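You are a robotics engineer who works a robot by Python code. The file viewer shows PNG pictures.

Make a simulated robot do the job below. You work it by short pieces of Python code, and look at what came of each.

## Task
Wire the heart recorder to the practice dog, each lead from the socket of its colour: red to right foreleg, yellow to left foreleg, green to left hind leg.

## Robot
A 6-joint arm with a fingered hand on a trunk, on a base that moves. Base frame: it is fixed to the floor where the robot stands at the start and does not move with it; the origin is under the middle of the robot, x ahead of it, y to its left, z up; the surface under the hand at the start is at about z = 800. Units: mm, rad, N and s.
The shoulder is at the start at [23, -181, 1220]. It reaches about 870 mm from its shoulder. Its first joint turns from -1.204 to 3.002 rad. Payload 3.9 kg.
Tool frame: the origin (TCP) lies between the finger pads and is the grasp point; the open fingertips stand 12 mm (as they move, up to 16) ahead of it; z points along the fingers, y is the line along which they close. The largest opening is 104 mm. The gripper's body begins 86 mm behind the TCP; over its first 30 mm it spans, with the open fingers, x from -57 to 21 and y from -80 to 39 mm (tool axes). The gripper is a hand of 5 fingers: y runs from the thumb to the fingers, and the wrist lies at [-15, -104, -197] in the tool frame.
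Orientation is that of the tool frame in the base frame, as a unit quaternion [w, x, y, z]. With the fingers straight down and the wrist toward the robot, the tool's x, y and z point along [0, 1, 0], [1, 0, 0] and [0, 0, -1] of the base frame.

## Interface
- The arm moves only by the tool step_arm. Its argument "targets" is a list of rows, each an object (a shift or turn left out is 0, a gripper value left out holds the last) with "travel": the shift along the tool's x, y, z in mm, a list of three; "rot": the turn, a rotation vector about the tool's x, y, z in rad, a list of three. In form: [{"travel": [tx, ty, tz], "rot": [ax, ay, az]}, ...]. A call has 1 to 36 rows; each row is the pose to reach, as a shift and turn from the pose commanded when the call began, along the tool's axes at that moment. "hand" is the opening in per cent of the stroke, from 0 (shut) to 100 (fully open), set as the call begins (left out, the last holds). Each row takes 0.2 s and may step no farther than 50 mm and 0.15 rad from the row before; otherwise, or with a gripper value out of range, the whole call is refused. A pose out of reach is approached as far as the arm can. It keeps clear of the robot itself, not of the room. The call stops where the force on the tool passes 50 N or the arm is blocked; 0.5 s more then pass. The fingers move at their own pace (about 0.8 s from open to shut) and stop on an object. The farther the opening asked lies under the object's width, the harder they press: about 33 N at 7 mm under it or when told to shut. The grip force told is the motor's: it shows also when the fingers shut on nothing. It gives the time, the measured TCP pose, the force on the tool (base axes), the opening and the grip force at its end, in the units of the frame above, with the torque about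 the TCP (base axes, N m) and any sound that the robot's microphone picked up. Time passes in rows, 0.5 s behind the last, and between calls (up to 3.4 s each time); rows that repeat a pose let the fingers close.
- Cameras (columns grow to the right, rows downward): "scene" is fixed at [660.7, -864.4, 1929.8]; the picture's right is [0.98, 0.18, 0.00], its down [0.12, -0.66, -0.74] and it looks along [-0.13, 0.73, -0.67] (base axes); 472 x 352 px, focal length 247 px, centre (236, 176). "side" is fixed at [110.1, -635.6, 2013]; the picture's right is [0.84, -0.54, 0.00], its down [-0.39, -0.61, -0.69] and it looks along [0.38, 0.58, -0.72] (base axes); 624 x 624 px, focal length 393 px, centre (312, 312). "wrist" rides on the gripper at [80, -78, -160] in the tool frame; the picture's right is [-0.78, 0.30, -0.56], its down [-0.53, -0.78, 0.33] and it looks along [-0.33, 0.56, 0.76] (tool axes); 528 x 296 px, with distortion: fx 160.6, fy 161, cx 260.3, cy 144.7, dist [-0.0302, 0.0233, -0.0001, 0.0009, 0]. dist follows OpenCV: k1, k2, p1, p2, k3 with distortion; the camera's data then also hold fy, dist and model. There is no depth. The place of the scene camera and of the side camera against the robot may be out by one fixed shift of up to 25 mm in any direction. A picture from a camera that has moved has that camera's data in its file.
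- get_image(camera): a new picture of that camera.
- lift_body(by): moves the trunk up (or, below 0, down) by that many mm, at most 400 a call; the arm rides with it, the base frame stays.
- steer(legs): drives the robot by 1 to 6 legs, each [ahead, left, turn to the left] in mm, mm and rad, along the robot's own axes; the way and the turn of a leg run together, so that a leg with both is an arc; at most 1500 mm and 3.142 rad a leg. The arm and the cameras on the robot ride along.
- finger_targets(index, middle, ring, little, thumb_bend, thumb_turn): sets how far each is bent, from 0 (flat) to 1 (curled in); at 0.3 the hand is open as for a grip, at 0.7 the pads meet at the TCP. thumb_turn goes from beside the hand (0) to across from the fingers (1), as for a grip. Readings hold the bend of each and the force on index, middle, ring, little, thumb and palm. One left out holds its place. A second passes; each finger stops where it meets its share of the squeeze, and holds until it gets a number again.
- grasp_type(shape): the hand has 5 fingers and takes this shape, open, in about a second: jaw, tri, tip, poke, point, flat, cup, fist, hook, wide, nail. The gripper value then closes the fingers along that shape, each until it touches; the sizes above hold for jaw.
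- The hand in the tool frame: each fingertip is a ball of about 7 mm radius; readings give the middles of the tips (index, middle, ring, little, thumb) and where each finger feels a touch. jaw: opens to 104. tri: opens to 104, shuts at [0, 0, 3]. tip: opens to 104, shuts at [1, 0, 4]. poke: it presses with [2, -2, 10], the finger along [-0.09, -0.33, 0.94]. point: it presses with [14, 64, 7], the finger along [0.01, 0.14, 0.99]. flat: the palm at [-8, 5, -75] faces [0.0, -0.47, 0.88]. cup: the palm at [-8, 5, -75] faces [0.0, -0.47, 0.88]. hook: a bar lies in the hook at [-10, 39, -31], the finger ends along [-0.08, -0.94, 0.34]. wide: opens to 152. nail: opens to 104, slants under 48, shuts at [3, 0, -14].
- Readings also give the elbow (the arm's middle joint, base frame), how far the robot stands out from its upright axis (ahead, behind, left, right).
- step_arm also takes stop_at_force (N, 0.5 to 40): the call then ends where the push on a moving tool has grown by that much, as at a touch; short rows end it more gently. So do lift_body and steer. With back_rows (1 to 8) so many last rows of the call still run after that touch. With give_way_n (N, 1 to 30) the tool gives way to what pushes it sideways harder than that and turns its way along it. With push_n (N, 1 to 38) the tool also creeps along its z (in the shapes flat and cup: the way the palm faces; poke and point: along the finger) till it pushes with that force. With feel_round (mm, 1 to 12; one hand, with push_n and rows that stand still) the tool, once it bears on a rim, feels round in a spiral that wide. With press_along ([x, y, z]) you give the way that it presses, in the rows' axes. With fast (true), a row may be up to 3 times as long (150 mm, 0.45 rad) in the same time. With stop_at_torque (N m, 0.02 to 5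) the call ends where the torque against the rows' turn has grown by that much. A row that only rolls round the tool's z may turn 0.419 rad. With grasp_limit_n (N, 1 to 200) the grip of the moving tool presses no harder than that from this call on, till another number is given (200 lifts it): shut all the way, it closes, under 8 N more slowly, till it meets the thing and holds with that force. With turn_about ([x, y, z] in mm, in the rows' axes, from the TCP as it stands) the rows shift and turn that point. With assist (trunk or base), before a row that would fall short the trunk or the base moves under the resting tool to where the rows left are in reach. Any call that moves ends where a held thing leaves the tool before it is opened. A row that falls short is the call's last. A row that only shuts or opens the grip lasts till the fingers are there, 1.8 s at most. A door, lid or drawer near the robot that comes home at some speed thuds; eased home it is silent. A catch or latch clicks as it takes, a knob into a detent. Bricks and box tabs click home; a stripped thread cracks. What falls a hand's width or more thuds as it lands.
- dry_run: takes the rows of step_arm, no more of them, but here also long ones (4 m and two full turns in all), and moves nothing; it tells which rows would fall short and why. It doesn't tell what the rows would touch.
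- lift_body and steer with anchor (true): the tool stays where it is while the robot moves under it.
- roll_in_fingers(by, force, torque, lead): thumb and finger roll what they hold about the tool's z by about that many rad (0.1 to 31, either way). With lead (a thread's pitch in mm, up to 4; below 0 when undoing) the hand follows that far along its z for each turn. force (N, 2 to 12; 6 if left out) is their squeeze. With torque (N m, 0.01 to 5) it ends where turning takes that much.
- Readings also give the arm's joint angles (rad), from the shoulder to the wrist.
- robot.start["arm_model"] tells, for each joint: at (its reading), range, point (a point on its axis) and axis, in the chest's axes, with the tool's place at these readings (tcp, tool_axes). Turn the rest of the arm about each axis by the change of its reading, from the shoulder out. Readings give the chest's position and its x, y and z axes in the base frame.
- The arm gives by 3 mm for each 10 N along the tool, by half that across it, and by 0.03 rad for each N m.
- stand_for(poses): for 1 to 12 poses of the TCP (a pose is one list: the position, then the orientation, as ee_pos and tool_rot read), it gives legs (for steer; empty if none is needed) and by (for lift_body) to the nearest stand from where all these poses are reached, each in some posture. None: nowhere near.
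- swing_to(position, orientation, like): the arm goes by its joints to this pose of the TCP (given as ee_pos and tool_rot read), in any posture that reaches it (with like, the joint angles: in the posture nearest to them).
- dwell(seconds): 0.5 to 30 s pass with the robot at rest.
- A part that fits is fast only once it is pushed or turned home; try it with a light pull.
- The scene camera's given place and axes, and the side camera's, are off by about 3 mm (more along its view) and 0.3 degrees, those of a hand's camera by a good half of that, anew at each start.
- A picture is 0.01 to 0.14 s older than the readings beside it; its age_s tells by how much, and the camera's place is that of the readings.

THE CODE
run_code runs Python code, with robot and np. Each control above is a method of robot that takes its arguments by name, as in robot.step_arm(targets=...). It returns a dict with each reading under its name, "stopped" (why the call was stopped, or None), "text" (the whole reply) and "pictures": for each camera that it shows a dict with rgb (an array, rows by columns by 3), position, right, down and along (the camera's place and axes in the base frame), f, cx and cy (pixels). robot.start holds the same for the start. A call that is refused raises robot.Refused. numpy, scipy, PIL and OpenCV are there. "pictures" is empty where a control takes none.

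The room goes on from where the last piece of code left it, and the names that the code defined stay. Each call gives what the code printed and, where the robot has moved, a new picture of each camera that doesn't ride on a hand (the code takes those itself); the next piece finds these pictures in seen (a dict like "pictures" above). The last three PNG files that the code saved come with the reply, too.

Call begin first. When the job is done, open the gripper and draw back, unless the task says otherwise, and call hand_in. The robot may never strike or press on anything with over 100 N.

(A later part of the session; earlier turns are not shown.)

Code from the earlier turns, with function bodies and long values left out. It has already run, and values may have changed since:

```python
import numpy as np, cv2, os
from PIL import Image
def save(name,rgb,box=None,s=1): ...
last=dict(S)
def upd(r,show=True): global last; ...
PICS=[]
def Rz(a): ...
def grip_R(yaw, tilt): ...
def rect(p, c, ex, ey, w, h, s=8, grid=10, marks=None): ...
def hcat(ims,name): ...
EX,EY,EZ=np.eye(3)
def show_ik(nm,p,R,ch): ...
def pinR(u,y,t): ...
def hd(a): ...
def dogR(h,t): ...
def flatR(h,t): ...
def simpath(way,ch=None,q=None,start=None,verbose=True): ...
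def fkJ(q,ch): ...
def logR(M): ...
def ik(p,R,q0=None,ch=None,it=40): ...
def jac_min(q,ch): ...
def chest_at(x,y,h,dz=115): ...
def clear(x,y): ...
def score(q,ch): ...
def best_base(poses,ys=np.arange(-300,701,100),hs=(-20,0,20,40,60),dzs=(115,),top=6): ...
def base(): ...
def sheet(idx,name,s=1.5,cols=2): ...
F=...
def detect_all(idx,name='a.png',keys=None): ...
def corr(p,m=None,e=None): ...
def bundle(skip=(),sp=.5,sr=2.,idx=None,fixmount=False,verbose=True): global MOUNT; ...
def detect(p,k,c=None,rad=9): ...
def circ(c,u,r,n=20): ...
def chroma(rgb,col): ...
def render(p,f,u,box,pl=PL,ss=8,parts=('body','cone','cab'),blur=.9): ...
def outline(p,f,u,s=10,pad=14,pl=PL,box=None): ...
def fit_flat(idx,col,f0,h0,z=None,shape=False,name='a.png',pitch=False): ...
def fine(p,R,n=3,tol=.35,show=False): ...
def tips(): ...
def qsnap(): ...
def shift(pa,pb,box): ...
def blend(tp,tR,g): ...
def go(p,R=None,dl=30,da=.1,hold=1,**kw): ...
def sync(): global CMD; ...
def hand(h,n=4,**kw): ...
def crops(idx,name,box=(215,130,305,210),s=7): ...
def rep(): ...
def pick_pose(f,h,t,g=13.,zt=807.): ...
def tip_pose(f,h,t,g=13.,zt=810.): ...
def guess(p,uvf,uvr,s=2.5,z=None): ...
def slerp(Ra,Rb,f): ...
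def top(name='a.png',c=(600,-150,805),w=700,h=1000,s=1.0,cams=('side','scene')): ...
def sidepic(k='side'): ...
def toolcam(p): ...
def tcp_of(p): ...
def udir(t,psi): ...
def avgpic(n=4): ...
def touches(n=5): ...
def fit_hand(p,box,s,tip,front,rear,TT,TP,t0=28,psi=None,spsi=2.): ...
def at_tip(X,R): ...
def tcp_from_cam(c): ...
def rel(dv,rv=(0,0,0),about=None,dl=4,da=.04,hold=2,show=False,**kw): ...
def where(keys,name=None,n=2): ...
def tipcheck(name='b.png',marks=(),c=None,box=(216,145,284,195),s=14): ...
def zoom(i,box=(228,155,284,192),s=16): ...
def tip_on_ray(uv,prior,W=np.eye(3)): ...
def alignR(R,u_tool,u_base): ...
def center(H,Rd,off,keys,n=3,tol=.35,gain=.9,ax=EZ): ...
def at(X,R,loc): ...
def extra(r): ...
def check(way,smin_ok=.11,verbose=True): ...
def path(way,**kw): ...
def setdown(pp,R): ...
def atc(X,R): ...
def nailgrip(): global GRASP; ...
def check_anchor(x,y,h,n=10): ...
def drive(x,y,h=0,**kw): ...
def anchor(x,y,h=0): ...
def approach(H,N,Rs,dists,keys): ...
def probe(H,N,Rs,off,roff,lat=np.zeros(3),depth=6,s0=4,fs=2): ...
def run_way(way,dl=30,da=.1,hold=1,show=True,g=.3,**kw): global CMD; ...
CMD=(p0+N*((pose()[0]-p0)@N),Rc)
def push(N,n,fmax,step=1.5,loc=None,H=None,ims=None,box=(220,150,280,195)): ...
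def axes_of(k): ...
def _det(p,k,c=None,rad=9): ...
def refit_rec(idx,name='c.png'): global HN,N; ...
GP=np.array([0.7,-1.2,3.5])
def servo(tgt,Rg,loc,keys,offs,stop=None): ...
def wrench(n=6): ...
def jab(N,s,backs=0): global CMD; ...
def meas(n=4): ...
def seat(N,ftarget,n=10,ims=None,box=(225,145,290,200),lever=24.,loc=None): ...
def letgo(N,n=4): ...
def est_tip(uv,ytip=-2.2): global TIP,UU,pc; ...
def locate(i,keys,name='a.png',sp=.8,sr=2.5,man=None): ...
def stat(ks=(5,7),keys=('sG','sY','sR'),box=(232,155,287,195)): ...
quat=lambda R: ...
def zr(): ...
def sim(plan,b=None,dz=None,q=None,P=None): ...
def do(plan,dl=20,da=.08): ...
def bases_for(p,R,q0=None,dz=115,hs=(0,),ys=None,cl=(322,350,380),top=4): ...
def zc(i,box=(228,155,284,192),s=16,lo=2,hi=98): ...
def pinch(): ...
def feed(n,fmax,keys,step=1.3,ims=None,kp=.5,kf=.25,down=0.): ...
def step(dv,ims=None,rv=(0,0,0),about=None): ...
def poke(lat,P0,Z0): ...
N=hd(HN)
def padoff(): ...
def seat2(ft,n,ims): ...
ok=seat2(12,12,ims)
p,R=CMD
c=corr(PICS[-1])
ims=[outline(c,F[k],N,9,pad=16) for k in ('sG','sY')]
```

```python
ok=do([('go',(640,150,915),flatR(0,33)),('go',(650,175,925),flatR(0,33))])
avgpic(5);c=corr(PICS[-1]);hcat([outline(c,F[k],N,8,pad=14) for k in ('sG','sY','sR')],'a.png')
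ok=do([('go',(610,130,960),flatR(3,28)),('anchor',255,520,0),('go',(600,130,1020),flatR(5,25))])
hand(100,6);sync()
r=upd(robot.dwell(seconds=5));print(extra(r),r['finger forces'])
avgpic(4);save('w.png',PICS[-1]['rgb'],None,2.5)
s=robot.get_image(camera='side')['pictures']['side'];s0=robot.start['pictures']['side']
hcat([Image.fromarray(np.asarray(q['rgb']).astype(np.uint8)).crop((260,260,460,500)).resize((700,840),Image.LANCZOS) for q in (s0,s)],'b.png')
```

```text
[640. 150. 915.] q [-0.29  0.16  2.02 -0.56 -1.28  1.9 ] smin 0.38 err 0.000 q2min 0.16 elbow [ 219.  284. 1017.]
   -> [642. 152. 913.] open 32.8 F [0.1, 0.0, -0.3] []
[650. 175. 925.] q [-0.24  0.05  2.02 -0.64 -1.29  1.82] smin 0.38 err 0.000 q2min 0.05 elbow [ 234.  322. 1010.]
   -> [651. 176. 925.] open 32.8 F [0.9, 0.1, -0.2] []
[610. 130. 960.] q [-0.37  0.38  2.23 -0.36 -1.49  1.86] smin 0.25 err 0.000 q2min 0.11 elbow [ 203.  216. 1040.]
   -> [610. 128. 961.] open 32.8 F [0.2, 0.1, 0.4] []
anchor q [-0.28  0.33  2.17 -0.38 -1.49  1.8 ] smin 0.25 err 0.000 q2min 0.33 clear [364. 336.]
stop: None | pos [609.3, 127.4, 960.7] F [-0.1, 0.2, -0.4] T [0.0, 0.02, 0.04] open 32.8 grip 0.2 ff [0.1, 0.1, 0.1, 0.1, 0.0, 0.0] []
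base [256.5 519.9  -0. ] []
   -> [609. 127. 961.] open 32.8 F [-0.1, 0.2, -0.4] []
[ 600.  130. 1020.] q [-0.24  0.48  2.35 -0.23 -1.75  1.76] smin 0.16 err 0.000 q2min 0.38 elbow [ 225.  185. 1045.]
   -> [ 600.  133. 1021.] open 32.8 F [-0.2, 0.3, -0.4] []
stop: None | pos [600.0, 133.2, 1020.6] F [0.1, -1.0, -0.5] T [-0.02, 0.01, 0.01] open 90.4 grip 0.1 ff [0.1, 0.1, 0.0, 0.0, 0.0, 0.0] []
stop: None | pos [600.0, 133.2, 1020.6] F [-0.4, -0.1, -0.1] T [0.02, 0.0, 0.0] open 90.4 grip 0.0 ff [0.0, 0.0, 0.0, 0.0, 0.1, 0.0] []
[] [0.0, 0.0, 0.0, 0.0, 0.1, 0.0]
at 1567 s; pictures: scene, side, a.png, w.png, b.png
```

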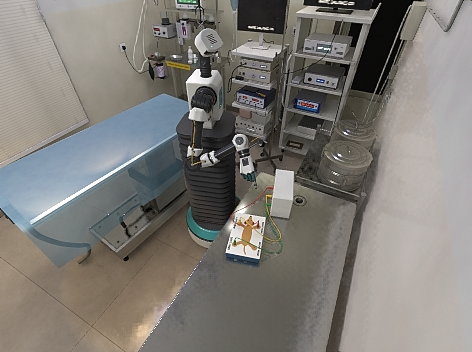

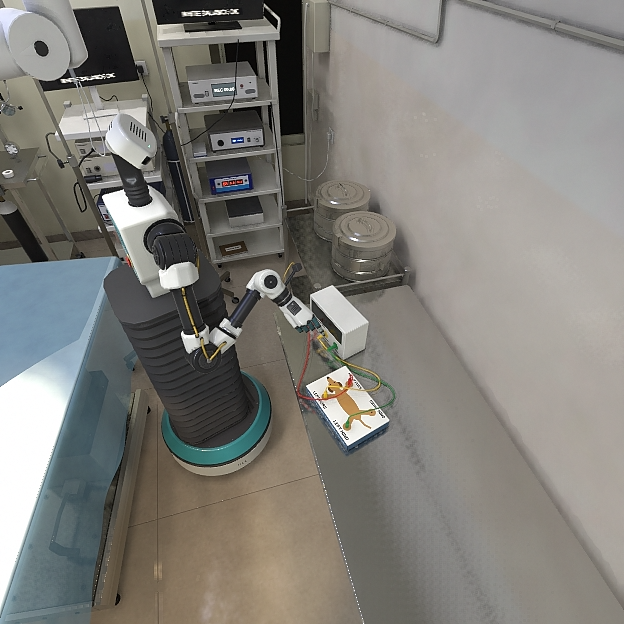

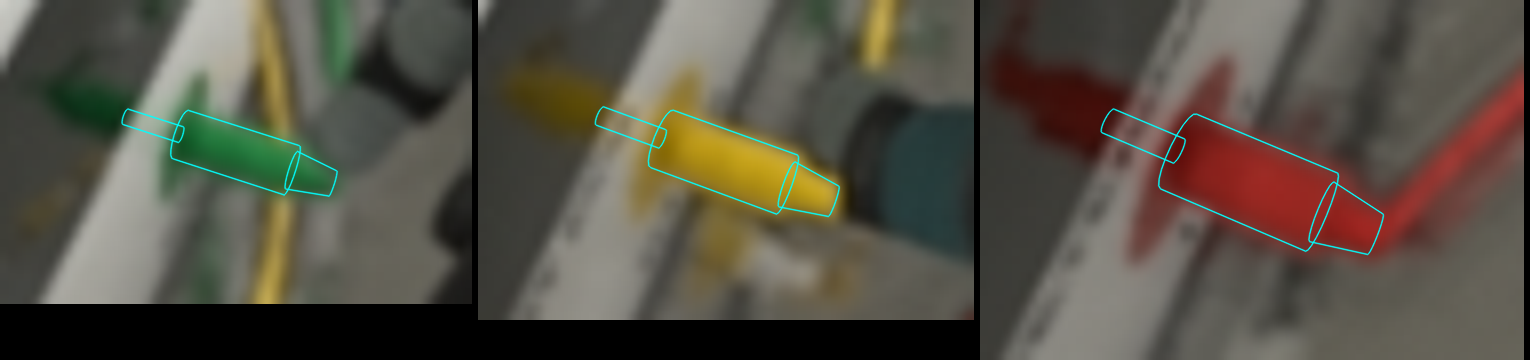

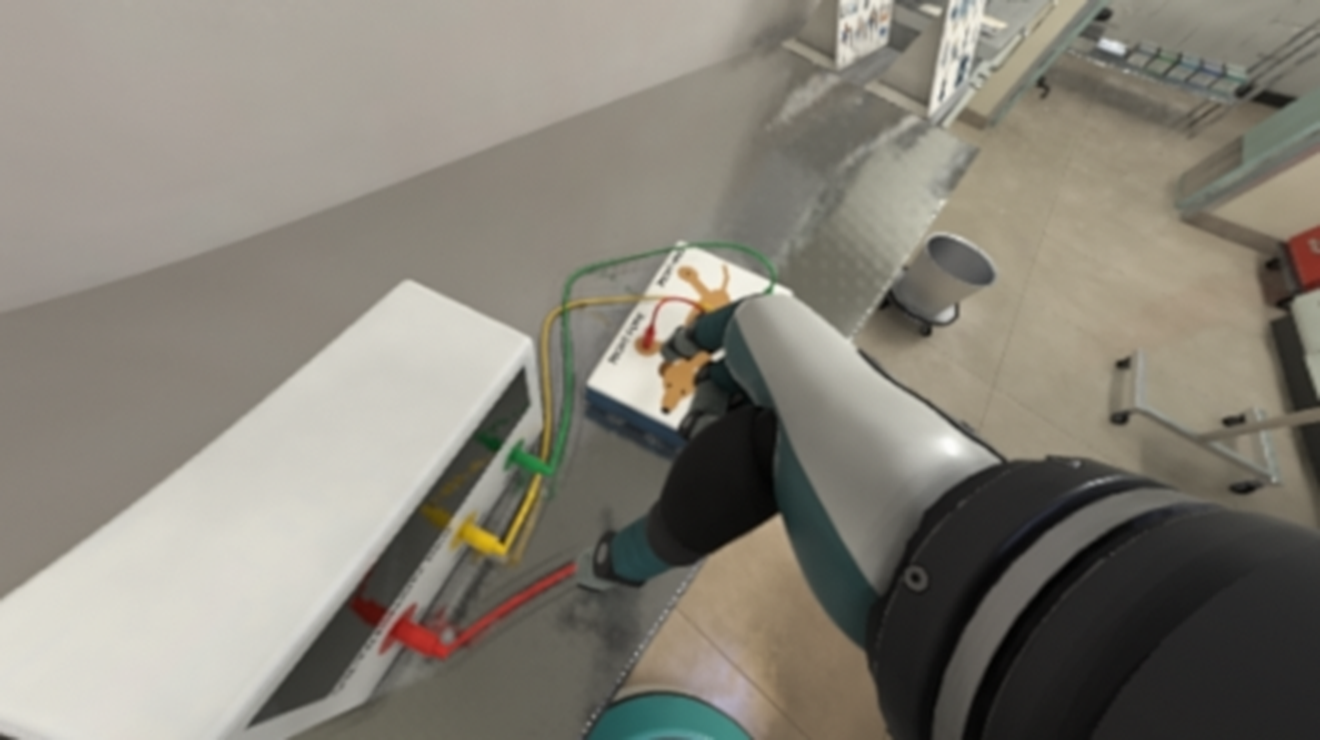

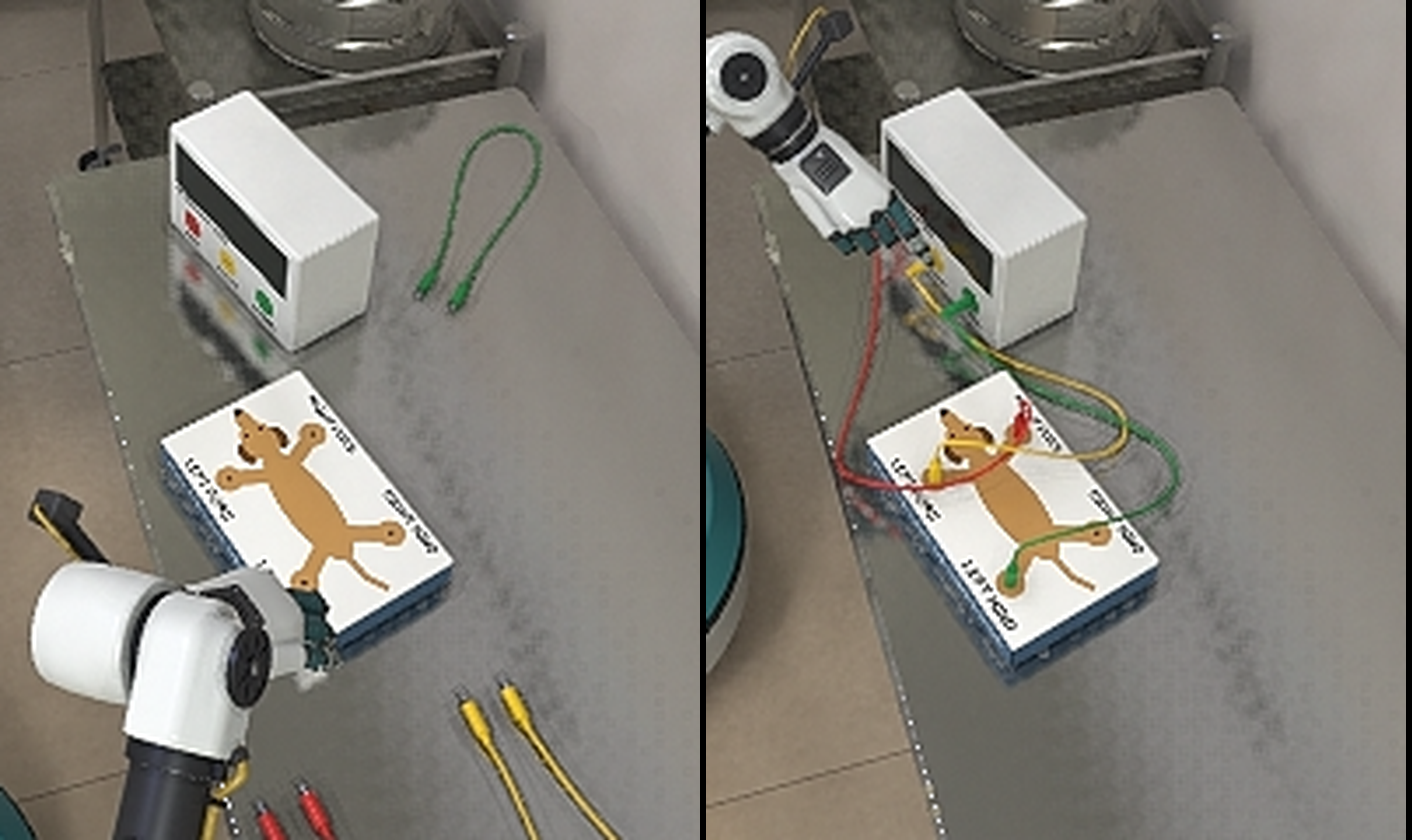

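Request:
hand_in()

```text
Handed in.
```

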